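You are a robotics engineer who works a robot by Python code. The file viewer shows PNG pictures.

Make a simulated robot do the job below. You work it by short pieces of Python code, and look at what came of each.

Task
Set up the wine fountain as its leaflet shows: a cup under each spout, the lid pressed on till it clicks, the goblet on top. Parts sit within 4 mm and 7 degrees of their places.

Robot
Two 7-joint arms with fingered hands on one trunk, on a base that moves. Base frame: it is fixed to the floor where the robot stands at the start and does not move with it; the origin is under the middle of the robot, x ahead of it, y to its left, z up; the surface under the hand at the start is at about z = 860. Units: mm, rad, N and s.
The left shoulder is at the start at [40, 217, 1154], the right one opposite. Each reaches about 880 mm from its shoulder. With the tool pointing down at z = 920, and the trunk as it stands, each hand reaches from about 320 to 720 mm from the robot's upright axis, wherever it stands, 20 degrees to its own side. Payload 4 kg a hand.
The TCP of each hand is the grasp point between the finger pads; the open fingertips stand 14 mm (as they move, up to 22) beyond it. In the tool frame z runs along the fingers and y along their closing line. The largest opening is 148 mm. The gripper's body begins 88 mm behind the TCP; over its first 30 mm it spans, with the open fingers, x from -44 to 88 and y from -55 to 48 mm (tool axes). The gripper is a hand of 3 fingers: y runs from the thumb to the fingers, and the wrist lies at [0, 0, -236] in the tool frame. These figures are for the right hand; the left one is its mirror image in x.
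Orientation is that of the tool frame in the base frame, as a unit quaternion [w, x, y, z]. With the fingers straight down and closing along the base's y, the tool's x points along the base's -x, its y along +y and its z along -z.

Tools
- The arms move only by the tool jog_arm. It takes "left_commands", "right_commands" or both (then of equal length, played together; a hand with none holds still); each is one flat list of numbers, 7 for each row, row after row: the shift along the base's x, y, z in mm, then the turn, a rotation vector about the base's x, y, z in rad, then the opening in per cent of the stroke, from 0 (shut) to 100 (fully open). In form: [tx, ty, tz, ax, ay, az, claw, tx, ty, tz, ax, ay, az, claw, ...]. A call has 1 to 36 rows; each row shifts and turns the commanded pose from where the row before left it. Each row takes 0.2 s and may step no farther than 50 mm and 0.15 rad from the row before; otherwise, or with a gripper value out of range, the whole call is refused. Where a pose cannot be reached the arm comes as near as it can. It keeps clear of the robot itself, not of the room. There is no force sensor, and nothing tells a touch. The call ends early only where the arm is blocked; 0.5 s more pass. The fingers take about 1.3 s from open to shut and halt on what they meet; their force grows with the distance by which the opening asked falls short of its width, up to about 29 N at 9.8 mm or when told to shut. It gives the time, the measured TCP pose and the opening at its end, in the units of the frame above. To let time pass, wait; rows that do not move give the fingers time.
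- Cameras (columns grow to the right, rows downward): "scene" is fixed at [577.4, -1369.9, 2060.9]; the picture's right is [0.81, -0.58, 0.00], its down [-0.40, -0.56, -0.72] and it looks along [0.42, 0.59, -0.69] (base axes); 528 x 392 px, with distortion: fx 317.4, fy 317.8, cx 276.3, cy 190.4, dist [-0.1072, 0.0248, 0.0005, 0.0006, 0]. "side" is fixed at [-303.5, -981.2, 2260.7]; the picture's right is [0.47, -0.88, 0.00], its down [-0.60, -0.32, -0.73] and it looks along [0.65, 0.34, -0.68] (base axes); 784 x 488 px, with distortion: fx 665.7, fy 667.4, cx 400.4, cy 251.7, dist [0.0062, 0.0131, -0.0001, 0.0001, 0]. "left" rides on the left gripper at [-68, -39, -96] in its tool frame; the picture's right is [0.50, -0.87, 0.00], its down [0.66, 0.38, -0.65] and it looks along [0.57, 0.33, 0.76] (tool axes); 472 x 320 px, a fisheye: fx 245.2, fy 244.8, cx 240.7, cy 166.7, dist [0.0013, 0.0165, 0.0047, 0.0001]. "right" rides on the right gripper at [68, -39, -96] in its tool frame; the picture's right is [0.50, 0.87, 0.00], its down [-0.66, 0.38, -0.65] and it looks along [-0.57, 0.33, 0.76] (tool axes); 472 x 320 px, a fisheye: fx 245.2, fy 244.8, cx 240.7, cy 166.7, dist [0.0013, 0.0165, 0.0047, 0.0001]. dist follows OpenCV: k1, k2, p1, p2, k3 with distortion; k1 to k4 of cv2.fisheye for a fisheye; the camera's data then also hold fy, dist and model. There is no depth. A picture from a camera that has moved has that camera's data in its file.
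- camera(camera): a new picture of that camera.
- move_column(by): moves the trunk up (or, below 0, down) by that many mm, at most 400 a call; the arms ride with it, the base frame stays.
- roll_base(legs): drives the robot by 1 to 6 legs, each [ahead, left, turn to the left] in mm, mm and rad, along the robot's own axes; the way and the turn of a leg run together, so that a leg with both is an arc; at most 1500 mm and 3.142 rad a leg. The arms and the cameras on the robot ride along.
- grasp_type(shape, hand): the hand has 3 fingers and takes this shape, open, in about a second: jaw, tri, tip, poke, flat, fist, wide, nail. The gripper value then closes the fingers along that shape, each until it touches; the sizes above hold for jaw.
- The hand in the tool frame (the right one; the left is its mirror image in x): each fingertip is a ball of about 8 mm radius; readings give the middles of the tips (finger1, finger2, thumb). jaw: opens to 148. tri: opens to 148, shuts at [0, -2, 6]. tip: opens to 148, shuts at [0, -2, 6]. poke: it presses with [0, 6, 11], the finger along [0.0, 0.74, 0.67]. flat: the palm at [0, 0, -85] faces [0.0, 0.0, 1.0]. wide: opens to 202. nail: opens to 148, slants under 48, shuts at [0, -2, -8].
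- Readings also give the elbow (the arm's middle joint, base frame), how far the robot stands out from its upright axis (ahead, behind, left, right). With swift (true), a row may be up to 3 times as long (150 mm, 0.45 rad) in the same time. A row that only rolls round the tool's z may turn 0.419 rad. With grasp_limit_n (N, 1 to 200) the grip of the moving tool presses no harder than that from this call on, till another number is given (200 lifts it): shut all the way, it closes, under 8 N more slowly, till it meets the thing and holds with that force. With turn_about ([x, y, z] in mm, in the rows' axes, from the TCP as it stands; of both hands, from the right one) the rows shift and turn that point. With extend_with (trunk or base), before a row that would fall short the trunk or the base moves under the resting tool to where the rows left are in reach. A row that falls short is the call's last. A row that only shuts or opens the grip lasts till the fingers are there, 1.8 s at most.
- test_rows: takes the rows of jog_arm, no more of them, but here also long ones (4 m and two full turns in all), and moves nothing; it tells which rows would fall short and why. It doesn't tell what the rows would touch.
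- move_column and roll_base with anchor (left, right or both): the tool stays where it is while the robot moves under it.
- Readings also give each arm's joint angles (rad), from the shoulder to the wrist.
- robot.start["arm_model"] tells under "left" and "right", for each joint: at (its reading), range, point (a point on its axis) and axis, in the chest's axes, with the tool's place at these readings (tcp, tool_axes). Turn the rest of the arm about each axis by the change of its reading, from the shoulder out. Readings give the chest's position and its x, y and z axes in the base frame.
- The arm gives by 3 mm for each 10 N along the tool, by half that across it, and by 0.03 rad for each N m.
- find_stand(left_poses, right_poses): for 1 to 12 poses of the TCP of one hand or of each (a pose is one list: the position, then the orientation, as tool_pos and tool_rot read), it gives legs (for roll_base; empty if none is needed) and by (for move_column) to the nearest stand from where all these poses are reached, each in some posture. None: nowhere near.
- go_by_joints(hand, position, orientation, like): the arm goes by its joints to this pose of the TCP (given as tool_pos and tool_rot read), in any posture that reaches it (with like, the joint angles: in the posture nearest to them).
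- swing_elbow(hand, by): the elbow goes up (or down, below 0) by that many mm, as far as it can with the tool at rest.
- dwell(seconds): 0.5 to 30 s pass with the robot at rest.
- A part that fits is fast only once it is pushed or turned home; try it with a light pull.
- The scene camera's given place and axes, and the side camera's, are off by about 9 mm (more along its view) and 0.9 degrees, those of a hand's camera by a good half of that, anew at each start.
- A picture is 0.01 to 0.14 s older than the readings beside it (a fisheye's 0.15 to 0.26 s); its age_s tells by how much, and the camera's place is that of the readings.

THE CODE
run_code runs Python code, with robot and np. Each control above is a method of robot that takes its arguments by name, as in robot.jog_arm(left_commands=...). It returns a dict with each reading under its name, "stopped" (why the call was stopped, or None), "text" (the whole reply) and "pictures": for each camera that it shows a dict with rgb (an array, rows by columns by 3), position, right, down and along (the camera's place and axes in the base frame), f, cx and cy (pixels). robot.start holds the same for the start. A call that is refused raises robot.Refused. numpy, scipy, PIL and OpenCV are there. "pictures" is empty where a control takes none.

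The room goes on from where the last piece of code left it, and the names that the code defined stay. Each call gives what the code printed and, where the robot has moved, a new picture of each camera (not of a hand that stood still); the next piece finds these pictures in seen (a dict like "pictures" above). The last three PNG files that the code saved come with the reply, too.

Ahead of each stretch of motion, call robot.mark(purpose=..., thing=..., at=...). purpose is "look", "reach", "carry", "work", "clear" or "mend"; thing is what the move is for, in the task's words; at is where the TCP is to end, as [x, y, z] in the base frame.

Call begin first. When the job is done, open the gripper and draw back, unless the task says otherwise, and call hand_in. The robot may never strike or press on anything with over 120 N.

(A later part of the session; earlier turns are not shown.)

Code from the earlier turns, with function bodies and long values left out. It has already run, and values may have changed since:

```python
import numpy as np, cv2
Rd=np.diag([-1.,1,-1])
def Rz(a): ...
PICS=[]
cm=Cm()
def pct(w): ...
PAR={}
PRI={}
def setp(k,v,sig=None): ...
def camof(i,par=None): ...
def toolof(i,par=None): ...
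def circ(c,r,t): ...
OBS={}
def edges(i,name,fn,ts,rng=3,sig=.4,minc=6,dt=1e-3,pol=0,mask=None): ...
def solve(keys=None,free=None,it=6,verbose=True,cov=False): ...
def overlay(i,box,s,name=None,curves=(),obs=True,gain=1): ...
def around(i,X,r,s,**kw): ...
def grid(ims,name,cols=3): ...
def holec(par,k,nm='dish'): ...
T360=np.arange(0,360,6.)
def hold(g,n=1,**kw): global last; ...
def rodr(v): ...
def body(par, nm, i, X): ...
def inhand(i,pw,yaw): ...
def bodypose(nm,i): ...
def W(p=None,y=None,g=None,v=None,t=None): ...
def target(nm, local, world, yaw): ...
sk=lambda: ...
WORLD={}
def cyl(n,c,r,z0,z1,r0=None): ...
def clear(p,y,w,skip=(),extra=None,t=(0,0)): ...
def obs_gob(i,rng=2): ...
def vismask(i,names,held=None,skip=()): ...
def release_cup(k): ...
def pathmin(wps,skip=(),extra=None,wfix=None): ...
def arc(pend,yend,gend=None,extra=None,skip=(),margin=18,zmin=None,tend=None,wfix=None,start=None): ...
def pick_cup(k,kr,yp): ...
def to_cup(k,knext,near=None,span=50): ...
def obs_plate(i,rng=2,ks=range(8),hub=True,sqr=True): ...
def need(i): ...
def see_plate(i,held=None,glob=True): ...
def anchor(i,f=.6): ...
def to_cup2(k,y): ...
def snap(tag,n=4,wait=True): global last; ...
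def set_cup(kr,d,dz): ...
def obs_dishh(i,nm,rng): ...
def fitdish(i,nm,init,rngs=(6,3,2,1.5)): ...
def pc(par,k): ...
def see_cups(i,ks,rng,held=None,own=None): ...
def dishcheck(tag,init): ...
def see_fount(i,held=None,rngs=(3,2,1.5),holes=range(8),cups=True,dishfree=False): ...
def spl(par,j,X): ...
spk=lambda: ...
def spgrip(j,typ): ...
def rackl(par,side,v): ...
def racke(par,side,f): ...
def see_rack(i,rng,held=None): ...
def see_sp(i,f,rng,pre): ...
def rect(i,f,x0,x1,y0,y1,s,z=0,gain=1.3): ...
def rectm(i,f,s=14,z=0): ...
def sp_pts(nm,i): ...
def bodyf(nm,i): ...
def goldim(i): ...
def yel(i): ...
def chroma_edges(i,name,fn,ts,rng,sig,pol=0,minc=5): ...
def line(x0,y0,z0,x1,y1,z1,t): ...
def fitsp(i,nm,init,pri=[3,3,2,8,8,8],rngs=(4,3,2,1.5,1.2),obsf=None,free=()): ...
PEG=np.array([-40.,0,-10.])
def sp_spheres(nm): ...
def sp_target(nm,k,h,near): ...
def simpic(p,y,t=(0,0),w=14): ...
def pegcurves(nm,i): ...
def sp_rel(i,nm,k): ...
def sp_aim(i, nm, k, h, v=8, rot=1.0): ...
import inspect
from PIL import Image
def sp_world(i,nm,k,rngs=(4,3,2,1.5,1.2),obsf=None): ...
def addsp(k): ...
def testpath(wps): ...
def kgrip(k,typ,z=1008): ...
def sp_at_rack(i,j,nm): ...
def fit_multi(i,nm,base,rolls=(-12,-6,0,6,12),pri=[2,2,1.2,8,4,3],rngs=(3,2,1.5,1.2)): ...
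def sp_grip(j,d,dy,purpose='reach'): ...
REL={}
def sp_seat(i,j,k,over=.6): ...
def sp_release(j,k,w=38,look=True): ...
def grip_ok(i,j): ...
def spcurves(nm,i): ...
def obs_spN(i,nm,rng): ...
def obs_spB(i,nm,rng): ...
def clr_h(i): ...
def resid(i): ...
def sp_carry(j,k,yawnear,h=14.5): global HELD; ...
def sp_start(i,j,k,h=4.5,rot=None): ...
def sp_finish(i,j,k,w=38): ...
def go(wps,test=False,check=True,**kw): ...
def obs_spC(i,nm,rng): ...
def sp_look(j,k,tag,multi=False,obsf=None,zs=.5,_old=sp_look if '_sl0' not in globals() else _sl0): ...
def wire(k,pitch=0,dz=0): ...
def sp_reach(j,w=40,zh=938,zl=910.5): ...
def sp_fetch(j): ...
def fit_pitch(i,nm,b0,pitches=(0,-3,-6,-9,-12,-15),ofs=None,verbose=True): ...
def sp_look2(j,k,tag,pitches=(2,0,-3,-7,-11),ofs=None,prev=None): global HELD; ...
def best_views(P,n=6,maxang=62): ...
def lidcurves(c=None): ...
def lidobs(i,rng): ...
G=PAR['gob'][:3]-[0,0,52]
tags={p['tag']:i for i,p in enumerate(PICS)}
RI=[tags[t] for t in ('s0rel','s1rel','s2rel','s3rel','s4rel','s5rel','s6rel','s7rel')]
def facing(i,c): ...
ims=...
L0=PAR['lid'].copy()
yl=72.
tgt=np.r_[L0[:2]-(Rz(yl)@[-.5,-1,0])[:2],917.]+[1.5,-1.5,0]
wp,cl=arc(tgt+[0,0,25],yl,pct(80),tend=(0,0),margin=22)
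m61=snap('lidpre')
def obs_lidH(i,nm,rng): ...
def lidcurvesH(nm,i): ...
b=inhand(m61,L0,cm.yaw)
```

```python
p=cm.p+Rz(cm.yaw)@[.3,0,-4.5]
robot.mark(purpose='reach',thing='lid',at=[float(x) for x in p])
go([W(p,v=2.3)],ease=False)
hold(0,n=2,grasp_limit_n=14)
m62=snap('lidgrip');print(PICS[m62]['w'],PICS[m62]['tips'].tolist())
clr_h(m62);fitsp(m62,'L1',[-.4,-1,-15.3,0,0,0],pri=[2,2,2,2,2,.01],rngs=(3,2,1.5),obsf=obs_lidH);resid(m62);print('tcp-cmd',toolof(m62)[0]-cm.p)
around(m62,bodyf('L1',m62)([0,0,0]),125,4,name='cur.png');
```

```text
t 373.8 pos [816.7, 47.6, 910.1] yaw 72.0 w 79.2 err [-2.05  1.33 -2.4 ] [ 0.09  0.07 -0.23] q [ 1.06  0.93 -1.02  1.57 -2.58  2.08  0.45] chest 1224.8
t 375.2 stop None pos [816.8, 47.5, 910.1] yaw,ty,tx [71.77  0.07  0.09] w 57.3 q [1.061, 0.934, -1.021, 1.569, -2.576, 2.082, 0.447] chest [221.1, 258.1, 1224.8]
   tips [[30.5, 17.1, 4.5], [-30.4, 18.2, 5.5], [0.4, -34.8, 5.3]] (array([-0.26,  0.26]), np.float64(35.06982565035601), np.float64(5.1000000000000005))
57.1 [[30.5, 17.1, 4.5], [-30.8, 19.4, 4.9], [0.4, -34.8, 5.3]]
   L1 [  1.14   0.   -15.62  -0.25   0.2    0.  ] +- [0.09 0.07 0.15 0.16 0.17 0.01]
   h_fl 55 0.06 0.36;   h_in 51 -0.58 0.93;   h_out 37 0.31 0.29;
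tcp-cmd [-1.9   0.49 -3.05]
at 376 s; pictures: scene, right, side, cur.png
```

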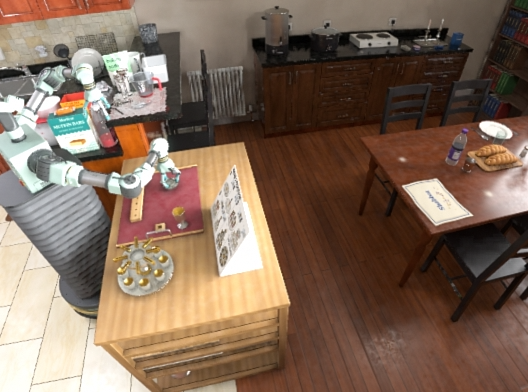

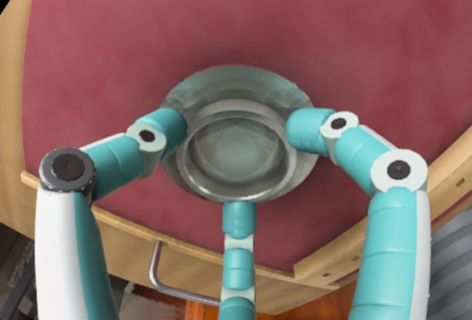

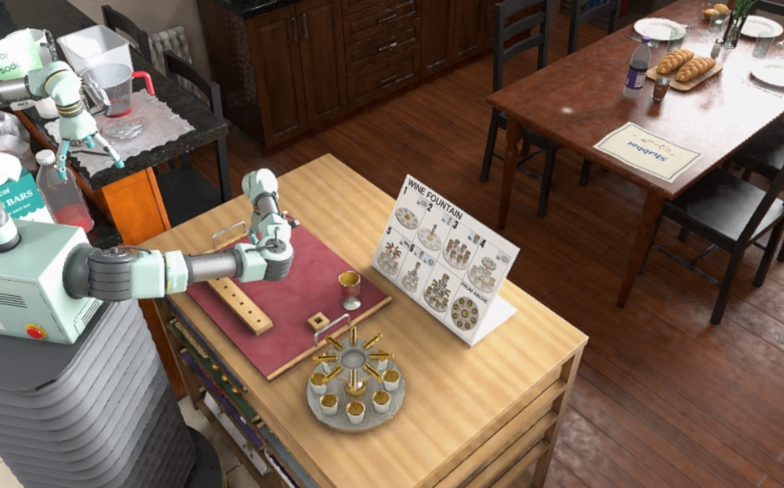

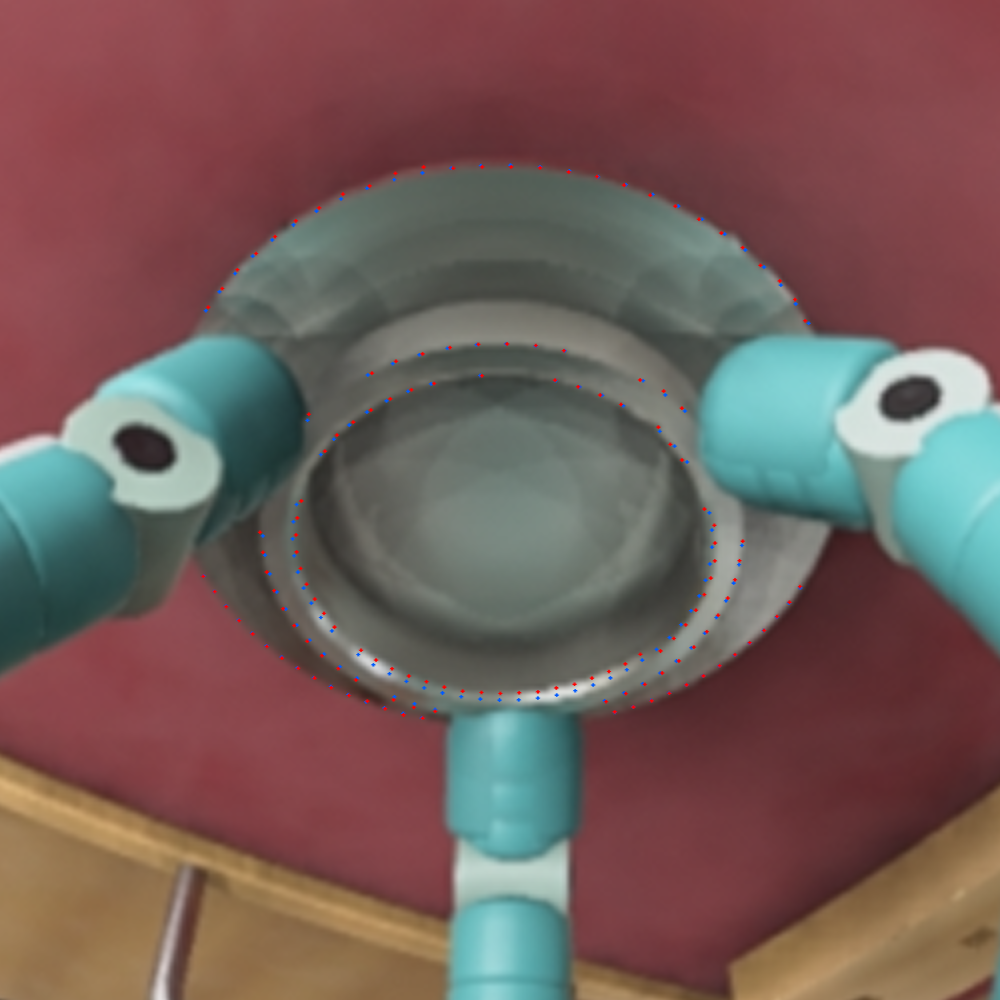

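```python
def obs_lidH(i,nm,rng):
    f=lambda p,X:body(p,nm,i,X);O,R_=bodypose(nm,i);c=R_.T@(camof(i)['position']-O);a=np.degrees(np.arctan2(c[1],c[0]))
    edges(i,'h_fl',lambda p,t:f(p,circ([0,0,0],p['lidD'][0],t)),a+np.arange(-140,141,4.),rng,sig=.5)
    edges(i,'h_in',lambda p,t:f(p,circ([0,0,p['lidR'][2]],p['lidR'][1],t)),a+np.arange(-78,79,6.),min(rng,1.5),sig=.7,minc=4)
    edges(i,'h_out',lambda p,t:f(p,circ([0,0,p['lidR'][2]],p['lidR'][0],t)),a+np.arange(-180,180,6.),min(rng,1.5),sig=.7,minc=4)
    vismask(i,['h_'],None,list(WORLD))
clr_h(m62);fitsp(m62,'L1',PAR['L1'],pri=[2,2,2,2,2,.01],rngs=(2,1.5),obsf=obs_lidH)
def lid_spheres(nm):
    b=PAR[nm];X=[[38*np.cos(a),38*np.sin(a),-1.5,8] for a in np.arange(0,6.28,.26)]+[[20*np.cos(a),20*np.sin(a),-13,10.5] for a in np.arange(0,6.28,.5)]+[[0,0,-8,15]]+[[20*np.cos(a),20*np.sin(a),3,10] for a in np.arange(0,6.28,.7)]
    X=np.array(X,float);return np.c_[(b[:3]+X[:,:3]@rodr([b[3],b[4],0]).T)@Rd,X[:,3]]
SVL=(WORLD.pop('lid'),WORLD.pop('lid2'))
DC=np.array([518.25,-419.8,PAR['dish'][2]])
robot.mark(purpose='carry',thing='lid',at=[float(DC[0]),float(DC[1]),1022.])
r=go([W(cm.p+[0,0,8],v=4),W(cm.p+[0,0,28],v=10)],ease=False)
assert r['right_gripper_width']>52
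m63=snap('lidlift');print(PICS[m63]['w'],PICS[m63]['tips'].tolist())
fitsp(m63,'L2',PAR['L1'],pri=[2,2,2,3,3,.01],rngs=(3,2,1.5),obsf=obs_lidH);resid(m63)
assert abs(PAR['L2'][2]-PAR['L1'][2])<1.3 and np.abs(PAR['L2'][3:5]).max()<3
HELD=lid_spheres('L2')
p,y,t=target('L2',[0,0,-23],DC+[0,0,7],yl);p=p+[1.5,-1.3,3.5];print(p,y,t)
wp,cl=arc(p+[0,0,28],y,0,extra=HELD,tend=t,wfix=58,margin=22);print(cl,[np.round(x['p']) for x in wp])
go(wp+[W(p,v=8)])
def lid_look(tag,nm0,nm):
    global HELD
    i=snap(tag);print('   w',PICS[i]['w'],PICS[i]['tips'].tolist())
    fitsp(i,nm,PAR[nm0],pri=[1.5,1.5,1.5,2,2,.01],rngs=(2.5,1.8,1.3),obsf=obs_lidH);HELD=lid_spheres(nm)
    PRI['n%d'%i]=(np.zeros(6),np.array([1.,1.,1,.2,.2,.15]));see_fount(i,HELD,holes=[])
    O,R_=bodypose(nm,i);print('   flange top',O,'rel',O-DC,'plug bottom rel',O+R_@[0,0,-23]-DC,'tilt',np.degrees(R_[:2,2]),'tcp-cmd',toolof(i)[0]-cm.p,'n',PAR['n%d'%i])
    overlay(i,(60,0,420,280),4,name='cur.png');return i
m64=lid_look('lidover','L2','L3')
```

```text
L1 [  1.13  -0.12 -15.39  -0.22   0.3    0.  ] +- [0.09 0.07 0.14 0.16 0.17 0.01]
t 376.9 pos [817.4, 46.0, 936.4] yaw 72.0 w 56.8 err [-1.35 -0.27 -4.1 ] [ 0.25  0.04 -0.23] q [ 1.13  0.95 -1.04  1.59 -2.57  2.14  0.43] chest 1224.8
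56.8 [[28.9, 16.6, 4.6], [-31.4, 18.3, 6.0], [0.4, -34.8, 5.3]]
   L2 [  1.67  -0.39 -15.87  -0.04   0.25   0.  ] +- [0.12 0.09 0.17 0.17 0.21 0.01]
   h_fl 35 -0.10 0.26;   h_in 21 0.39 0.74;   h_out 39 0.20 0.19;
[ 518.85 -422.64 1042.85] 71.99999516232539 [ 0.04 -0.25]
(np.float64(27.0), 'k1') [array([ 713., -118., 1071.]), array([ 519., -423., 1071.])]
t 381.9 pos [517.1, -421.4, 1039.8] yaw 72.0 w 56.7 err [-1.75  1.24 -3.05] [-0.    0.08 -0.23] q [ 1.29  2.12 -1.35  1.45 -2.04  1.91 -0.65] chest 1222.2
   w 57.0 [[29.7, 16.4, 5.8], [-32.4, 16.9, 4.7], [-0.2, -36.1, 6.3]]
   L3 [  0.8   -1.69 -14.92  -0.2    0.56   0.  ] +- [0.12 0.09 0.17 0.18 0.21 0.01]
   flange top [ 519.71 -421.1  1024.15] rel [ 1.46 -1.3  30.66] plug bottom rel [ 1.44 -1.45  7.66] tilt [0.03 0.37] tcp-cmd [-0.99  1.25 -3.79] n [-0.21  0.47 -0.69  0.05  0.05 -0.08]
at 382 s; pictures: scene, right, side, cur.png
```

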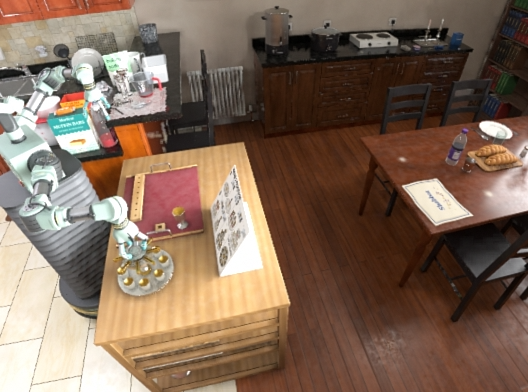

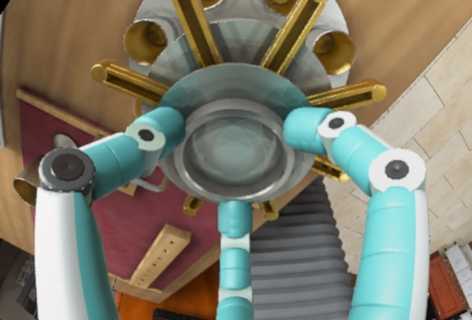

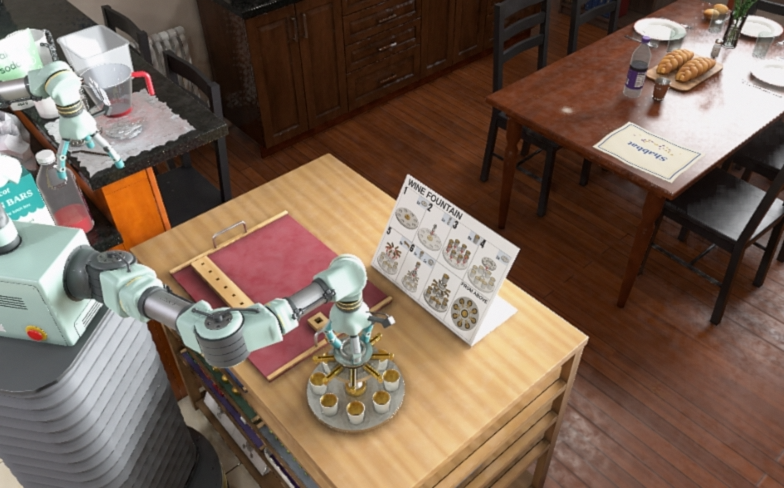

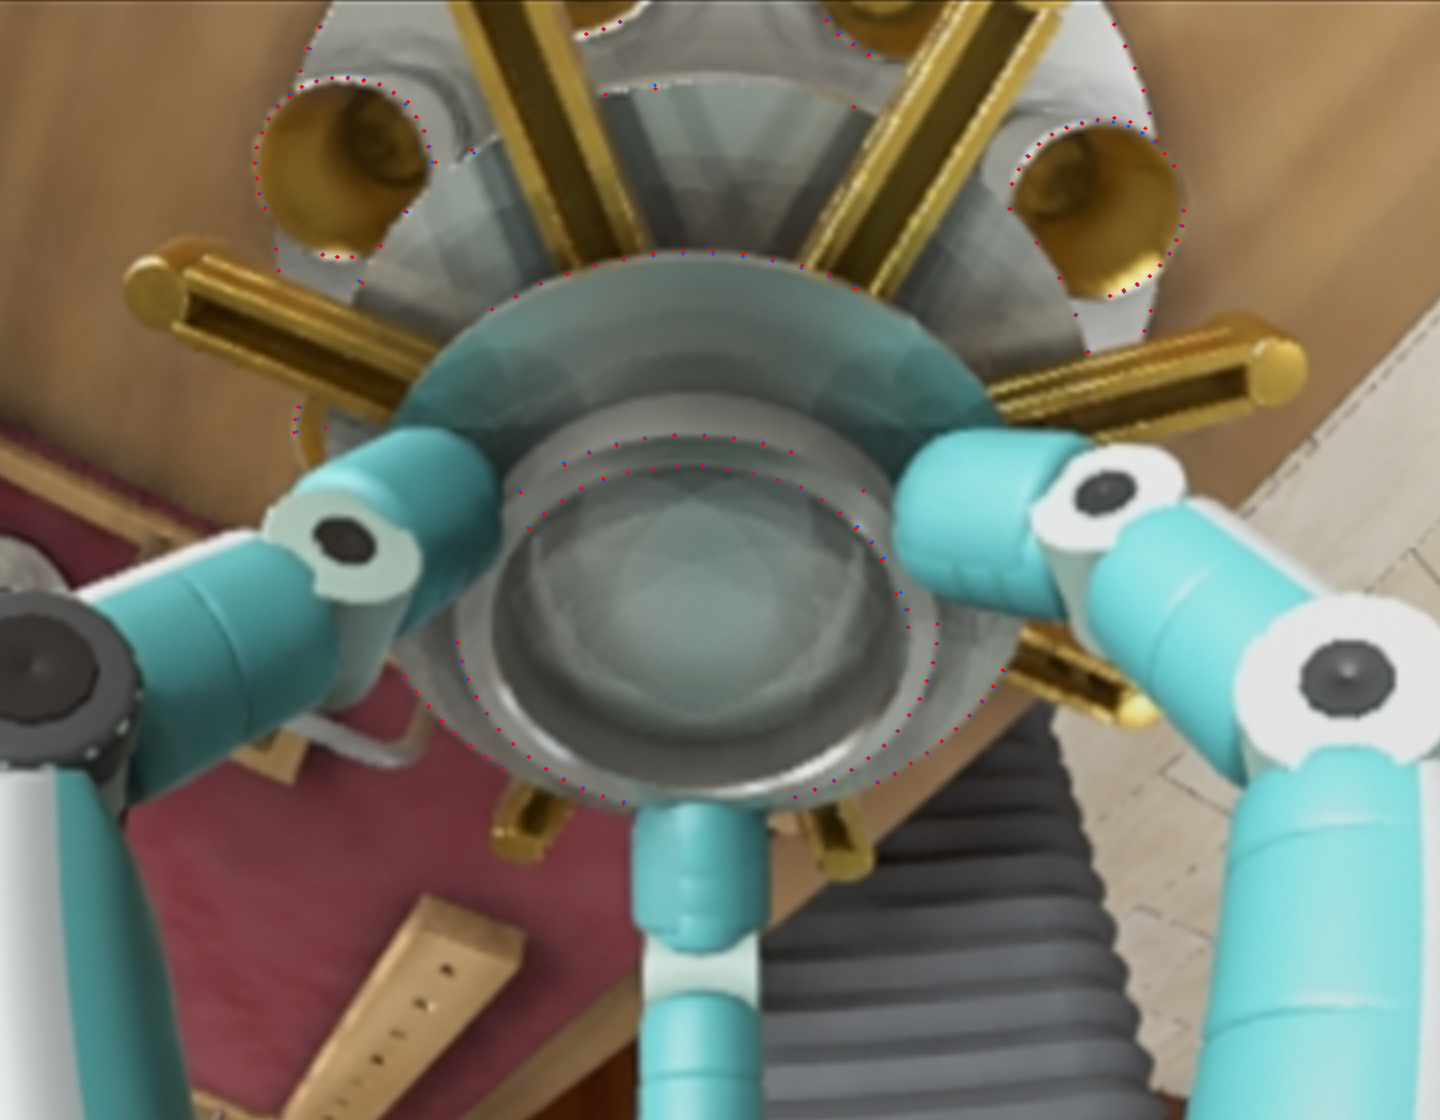

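```python
def see_fount2(i,held):
    see_fount(i,held,holes=[])
    ts=np.concatenate([PAR['dish'][3]+45*k+np.arange(11,35,2.) for k in range(8)])
    for rng in (1.5,1.2):
        edges(i,'dishO',lambda p,t:circ(p['dish'],p['dishD'][0],t),ts,rng,sig=.8,minc=3);vismask(i,['dishO'],held,['dish','dishboss','col','colpeg']+['k%d'%k for k in range(8)])
        solve([k for k in sk() if k[0]==i],['n%d'%i],verbose=False,it=4)
def lid_rel(i,nm):
    O,R_=bodypose(nm,i);pb=O+R_@[0,0,-23]-DC;print('   flange top rel',O-DC,'plug bottom rel',pb,'tilt',np.degrees(R_[:2,2]),'tcp-cmd',toolof(i)[0]-cm.p,'n',PAR['n%d'%i]);return pb
def lid_look(tag,nm0,nm):
    global HELD
    i=snap(tag);print('   w',PICS[i]['w'],PICS[i]['tips'].tolist(),'raw z',PICS[i]['tp'][2])
    fitsp(i,nm,PAR[nm0],pri=[1.5,1.5,1.5,2,2,.01],rngs=(2.5,1.8,1.3),obsf=obs_lidH);HELD=lid_spheres(nm)
    PRI['n%d'%i]=(np.zeros(6),np.array([1.,1.,1,.2,.2,.15]));see_fount2(i,HELD);REL[i]=lid_rel(i,nm)
    overlay(i,(60,0,420,240),4,name='cur.png');return i
see_fount2(m64,HELD);pb=lid_rel(m64,'L3')
p1=cm.p-np.r_[pb[:2],2.5];p2=p1-[0,0,pb[2]-2.5-1.8]
robot.mark(purpose='carry',thing='lid',at=[float(DC[0]),float(DC[1]),1022.])
go([W(p1,v=2),W(p2,v=2)],ease=False)
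m65=lid_look('lidnear','L3','L4')
```

```text
flange top rel [ 1.31 -1.3  30.56] plug bottom rel [ 1.32 -1.45  7.56] tilt [-0.02  0.36] tcp-cmd [-1.15  1.25 -3.88] n [-0.37  0.47 -0.78  0.06  0.   -0.09]
t 383.5 pos [514.2, -418.9, 1034.2] yaw 72.0 w 57.0 err [-3.34  2.29 -2.88] [-0.16  0.11 -0.23] q [ 1.31  2.13 -1.37  1.47 -2.04  1.89 -0.63] chest 1222.2
   w 56.7 [[29.7, 16.4, 5.8], [-30.8, 16.5, 4.6], [-0.2, -36.1, 6.3]] raw z 1034.4341829610128
   L4 [  0.6   -1.84 -14.72   0.     0.78   0.  ] +- [0.13 0.09 0.18 0.18 0.21 0.01]
   flange top rel [-0.61  0.43 25.47] plug bottom rel [-0.72  0.2   2.47] tilt [0.28 0.56] tcp-cmd [-1.82  1.78 -3.4 ] n [ 0.59  0.34 -0.75  0.06 -0.09 -0.11]
at 384 s; pictures: scene, right, side, cur.png
```

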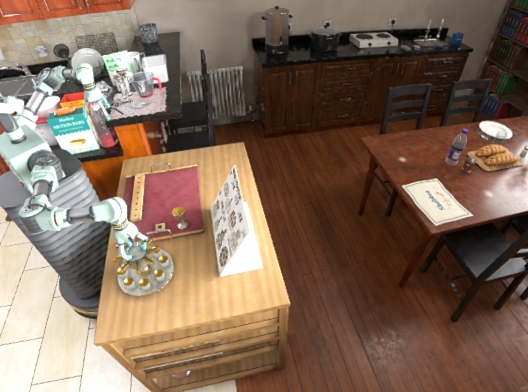

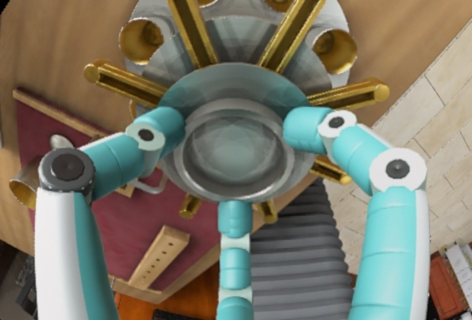

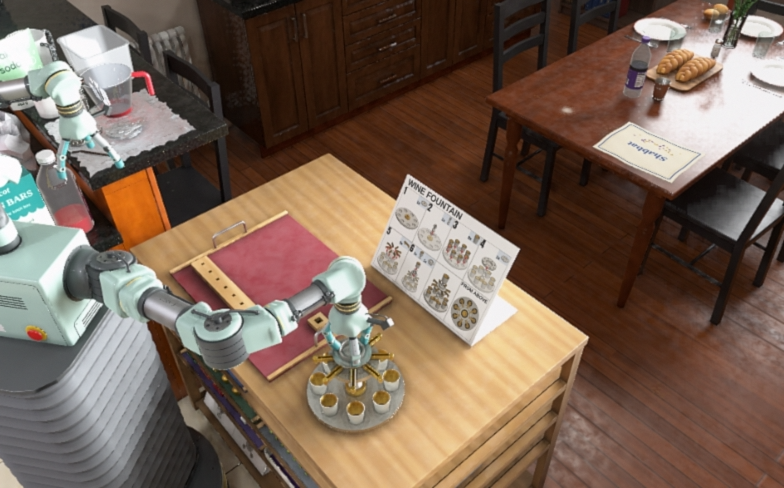

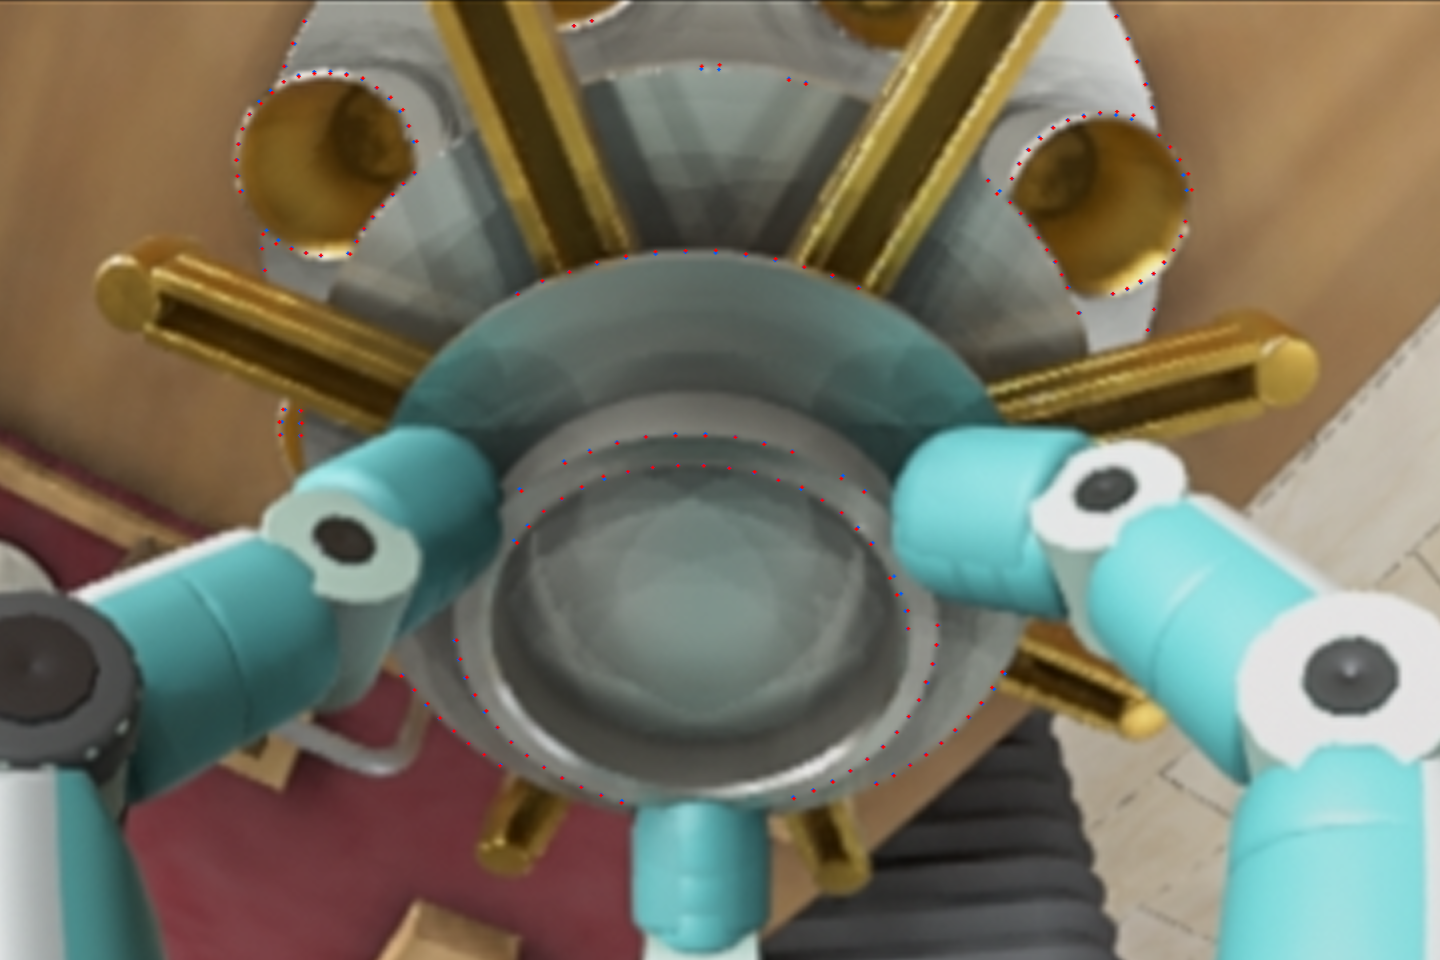

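```python
p1=cm.p+[.6,-.2,-1];p2=p1-[0,0,6.5]
robot.mark(purpose='carry',thing='lid',at=[float(DC[0]),float(DC[1]),1022.])
go([W(p1,v=1.2),W(p2,v=1.7)],ease=False)
m66=lid_look('lidin','L4','L5')
```

```text
t 385.3 pos [516.4, -420.2, 1026.1] yaw 72.0 w 56.7 err [-1.74  1.19 -3.48] [-0.    0.08 -0.23] q [ 1.32  2.12 -1.4   1.46 -2.03  1.87 -0.62] chest 1222.2
   w 56.7 [[29.7, 16.4, 5.8], [-30.8, 16.5, 4.6], [-0.2, -36.1, 6.3]] raw z 1026.795181102462
   L5 [  0.57  -1.86 -14.72  -0.04   0.63   0.  ] +- [0.13 0.09 0.18 0.18 0.21 0.01]
   flange top rel [ 0.22 -0.76 18.11] plug bottom rel [ 0.11 -0.9  -4.89] tilt [0.26 0.34] tcp-cmd [-1.59  0.81 -3.27] n [-0.21  0.14 -0.48  0.04  0.04 -0.14]
at 386 s; pictures: scene, right, side, cur.png
```

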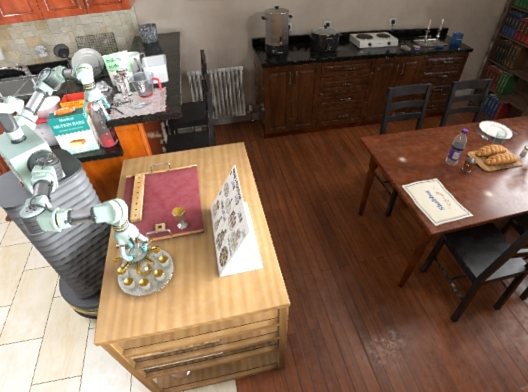

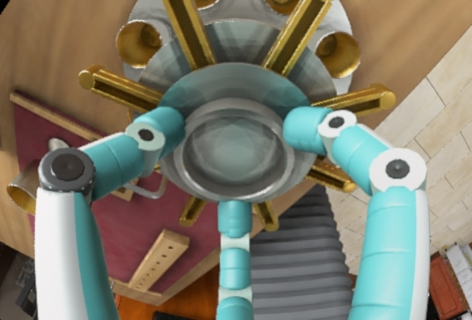

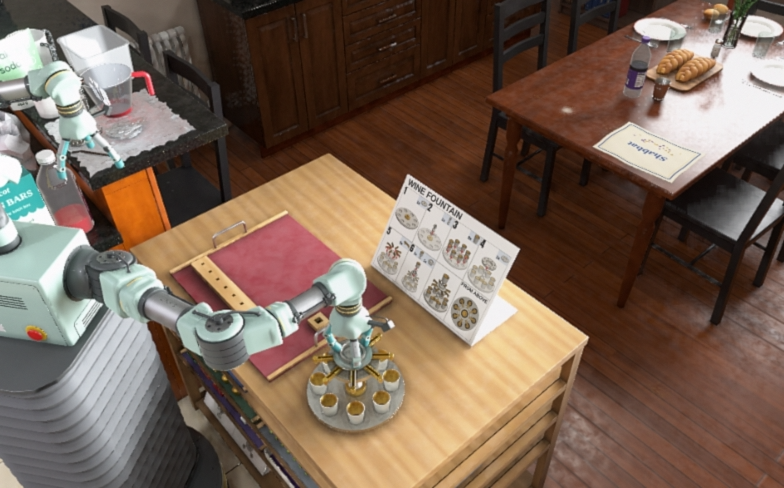

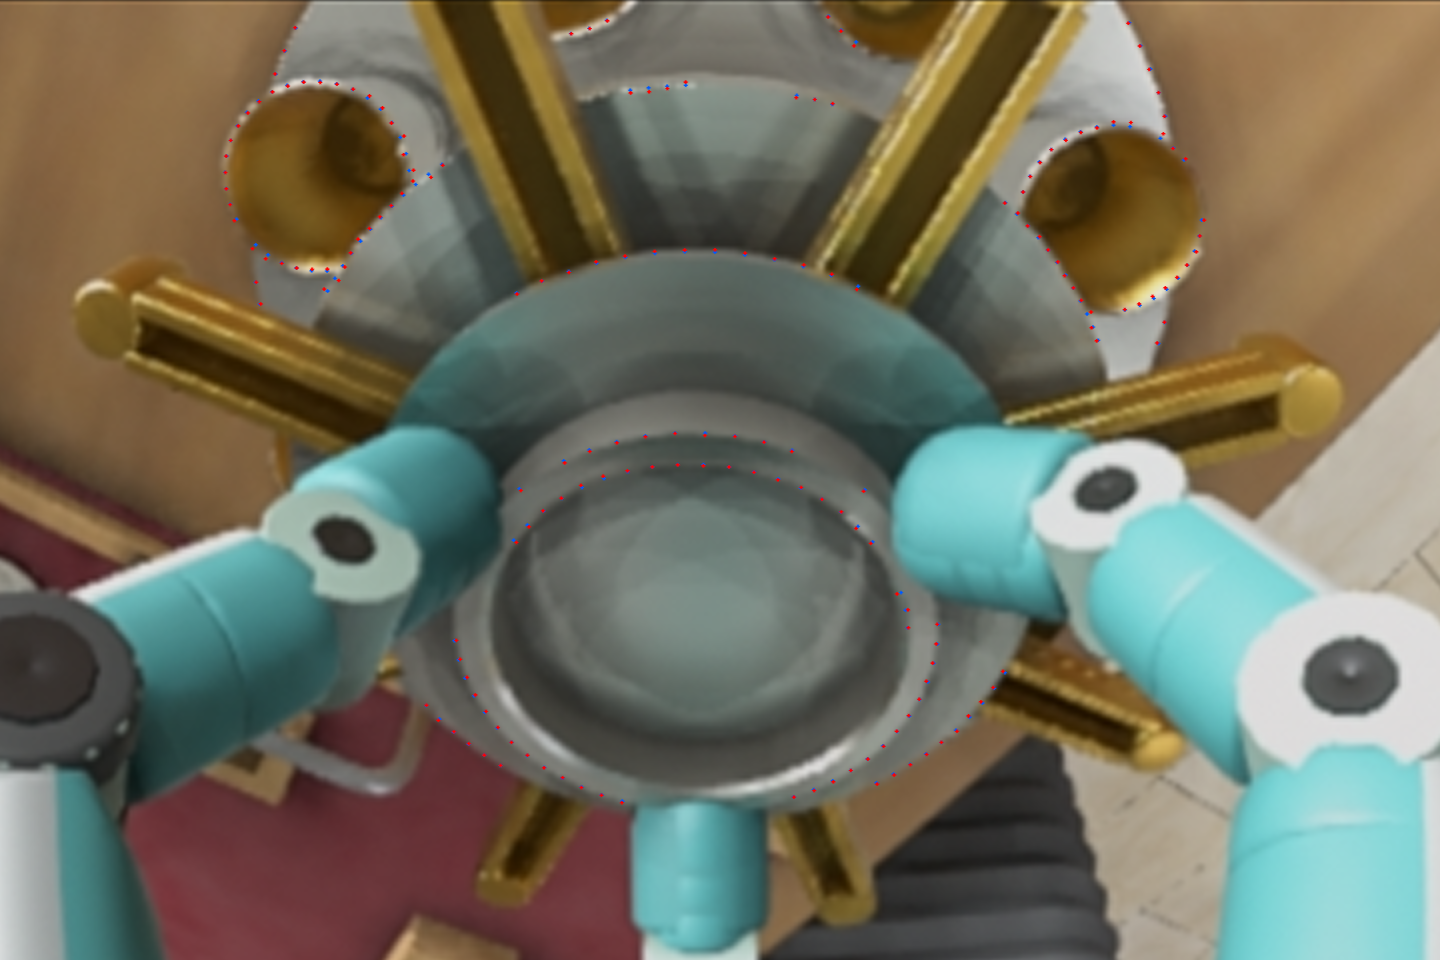

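```python
p1=cm.p+[0,.4,-7.5]
robot.mark(purpose='work',thing='lid',at=[float(DC[0]),float(DC[1]),1021.])
go([W(p1,v=1.7)],ease=False)
m67=lid_look('lidtouch','L5','L6')
```

```text
t 386.9 pos [516.1, -419.9, 1023.6] yaw 72.0 w 57.0 err [-2.04  1.09  1.52] [-0.19 -0.05 -0.23] q [ 1.33  2.12 -1.42  1.47 -2.03  1.85 -0.61] chest 1221.6
   w 57.0 [[29.6, 16.6, 4.0], [-31.5, 16.1, 5.3], [-0.2, -36.1, 6.3]] raw z 1023.7340480433456
   L6 [  0.74  -1.96 -14.27   0.19   0.64   0.  ] +- [0.13 0.09 0.18 0.19 0.25 0.01]
   flange top rel [ 0.6  -0.37 14.59] plug bottom rel [ 0.56 -0.52 -8.41] tilt [0.1  0.36] tcp-cmd [-1.45  0.69  0.25] n [-0.01  0.07 -1.4   0.15 -0.09 -0.15]
at 387 s; pictures: scene, right, side, cur.png
```

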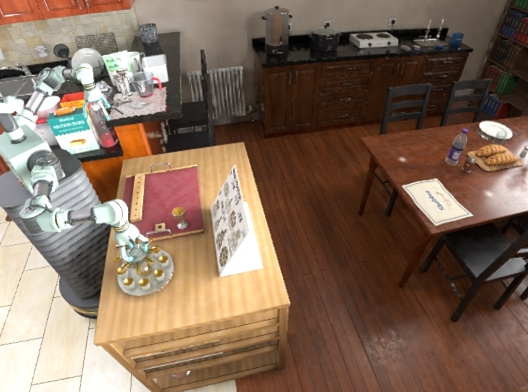

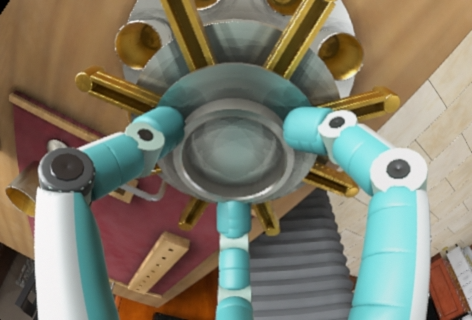

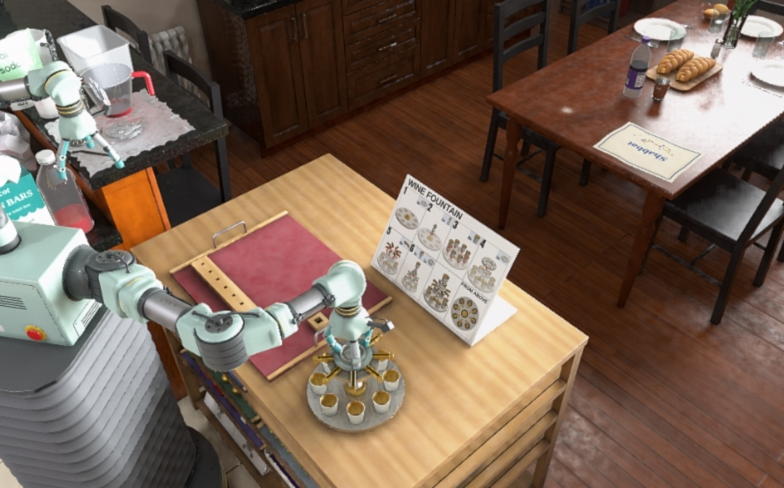

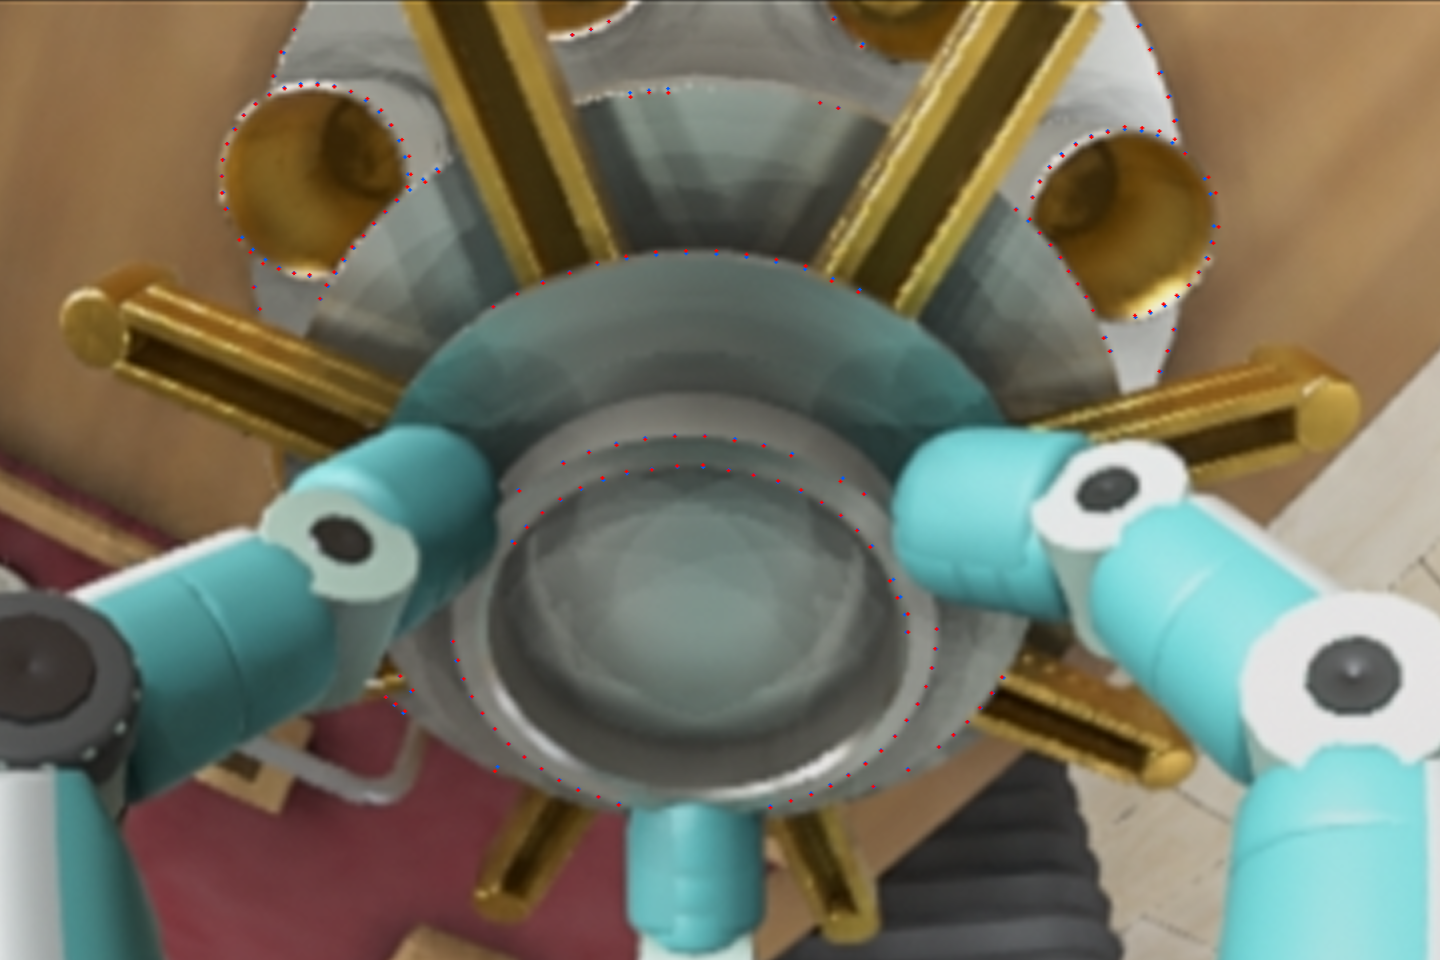

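```python
p1=cm.p+[0,0,-5]
robot.mark(purpose='work',thing='lid',at=[float(DC[0]),float(DC[1]),1020.])
try: go([W(p1,v=1.7)],ease=False)
except RuntimeError as ex: print('note',ex)
m68=lid_look('lidpress1','L6','L7')
```

```text
t 388.2 pos [514.2, -419.5, 1021.6] yaw 72.0 w 57.2 err [-3.94  1.49  4.52] [-0.24 -0.37 -0.3 ] q [ 1.34  2.12 -1.42  1.46 -2.02  1.84 -0.61] chest 1222.4
   w 57.2 [[30.3, 14.5, 3.7], [-31.5, 16.1, 5.3], [-0.2, -36.1, 6.3]] raw z 1021.5572608475786
   L7 [  0.47  -1.99 -14.08   0.28   0.7    0.  ] +- [0.13 0.09 0.18 0.21 0.27 0.01]
   flange top rel [ 0.35 -0.64 13.71] plug bottom rel [ 0.35 -0.8  -9.29] tilt [-0.01  0.4 ] tcp-cmd [-1.69  0.69  4.18] n [ 0.67 -0.56 -0.3   0.11 -0.01 -0.09]
at 389 s; pictures: scene, side, cur.png
```

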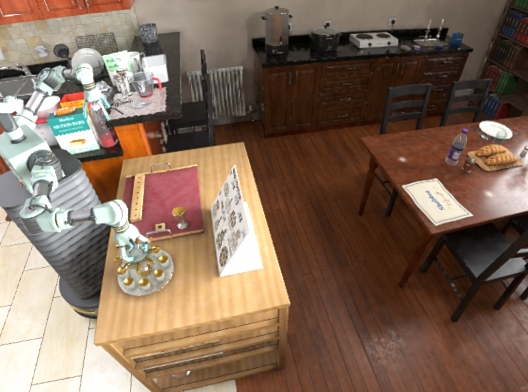

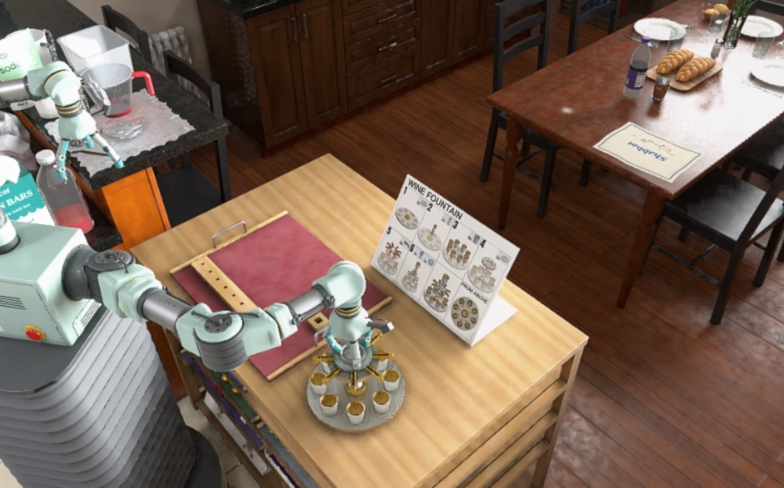

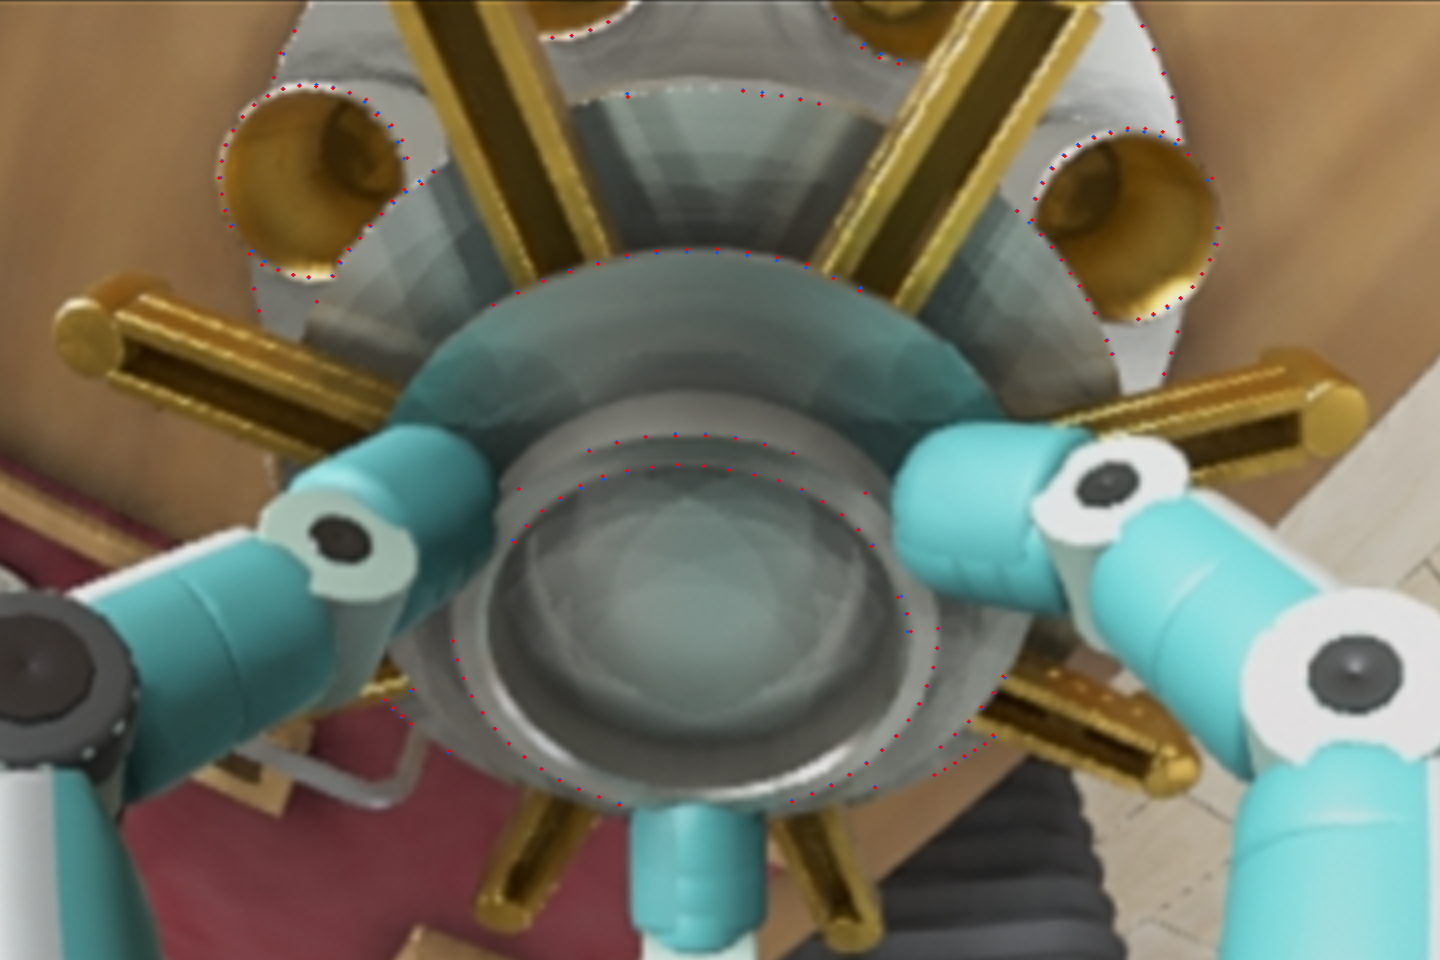

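```python
def spw(p,k,nm,X):
    # placed spout: pitch about the dish's edge, yaw about the peg, radial slide
    q=p[nm];Rk=Rz(p['dish'][3]+45*k);piv=np.array([-27,0,-10.]);X=np.atleast_2d(np.array(X,float))
    Y=((X-piv)@rodr([0,q[0],0]).T+piv-np.array(PEG,float))@rodr([0,0,q[1]]).T+[q[2],q[3],0]
    return holec(p,k)+Y@Rk.T
def obs_placed(i,k,nm,rng,held=None):
    f=lambda p,X:spw(p,k,nm,X);Rk=Rz(PAR['dish'][3]+45*k);c=Rk.T@(camof(i)['position']-f(PAR,[0,0,0])[0]);a=np.degrees(np.arctan2(c[1],c[0]));sg=1 if c[1]>0 else -1
    pre='K%d_'%k;ts=a+np.arange(80,281,10.);ts=ts[np.abs((ts%360)-180)>65]
    chroma_edges(i,pre+'top',lambda p,t:f(p,circ([0,0,-.3],5.9,t)),ts,rng,.6)
    ts=a+np.arange(-80,81,10.);ts=ts[np.abs((ts%360)-180)>70]
    chroma_edges(i,pre+'foot',lambda p,t:f(p,circ([0,0,-12.3],5.7,t)),ts,rng,.9)
    if abs(c[1])>8:
        chroma_edges(i,pre+'far',lambda p,t:f(p,line(-6,-sg*5.9,-.3,-44,-sg*5.9,-.3,t)),np.arange(0,1.01,.05),rng,.6)
        chroma_edges(i,pre+'near',lambda p,t:f(p,line(-7,sg*6,-10,-40,sg*6,-10,t)),np.arange(0,1.01,.05),rng,1.)
    vismask(i,[pre],held,['k%d'%k,'dish'])
def fit_placed(I,k,nm,init=(3,0,0,0),held=None,rngs=(4,2.5,1.5,1.2)):
    setp(nm,init,[6,2.5,.4,.4])
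    for rng in rngs:
        for i in I: obs_placed(i,k,nm,rng,held)
        ks=[q for q in OBS if q[0] in I and q[1].startswith('K%d_'%k)]
        if not ks: return None,None
        S=solve(ks,[nm],verbose=False)
    return PAR[nm].copy(),S[nm]
ims=[]
for i,nm in ((m66,'L5'),(m67,'L6'),(m68,'L7')):
    for k in (7,4,3,2,1):
        v,s=fit_placed([i],k,'P%d_%d'%(k,i),held=lid_spheres(nm));print(i,k,v,s)
    ims.append(overlay(i,(60,50,420,250),4,curves=sum([wire(k,0)[:2] for k in range(8)],[])))
grid(ims[::2],'cur.png',1)
```

```text
138 7 [ 6.1  -0.34 -0.29 -0.76] [1.25 0.81 0.3  0.24]
138 4 [ 4.8  -1.01  0.57 -0.3 ] [1.27 0.82 0.29 0.24]
138 3 [ 5.77 -1.06  0.01 -0.19] [2.19 1.39 0.4  0.32]
138 2 [ 3.47 -1.19 -0.02 -0.16] [0.69 0.62 0.4  0.33]
138 1 [ 5.13 -1.27 -0.09 -0.72] [0.66 0.5  0.39 0.24]
139 7 [ 5.91 -0.58 -0.24 -0.66] [1.21 0.8  0.3  0.24]
139 4 [ 3.77 -1.    0.51 -0.41] [1.24 0.82 0.29 0.24]
139 3 [ 5.64 -1.01  0.11 -0.39] [1.84 1.12 0.38 0.29]
139 2 [ 2.88 -0.91 -0.03 -0.21] [0.67 0.6  0.4  0.33]
139 1 [ 4.73 -0.95 -0.08 -0.88] [0.65 0.46 0.39 0.22]
140 7 [ 4.34  0.22  0.03 -0.39] [1.22 0.81 0.31 0.23]
140 4 [ 2.69 -0.72  0.66 -0.31] [1.26 0.84 0.28 0.24]
140 3 [ 1.94  0.01  0.08 -0.15] [1.8  1.14 0.38 0.28]
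140 2 [ 0.12 -1.26 -0.02  0.21] [0.69 0.58 0.4  0.32]
140 1 [ 1.57  0.06 -0.05 -0.91] [0.66 0.44 0.39 0.19]
at 389 s; pictures: cur.png
```

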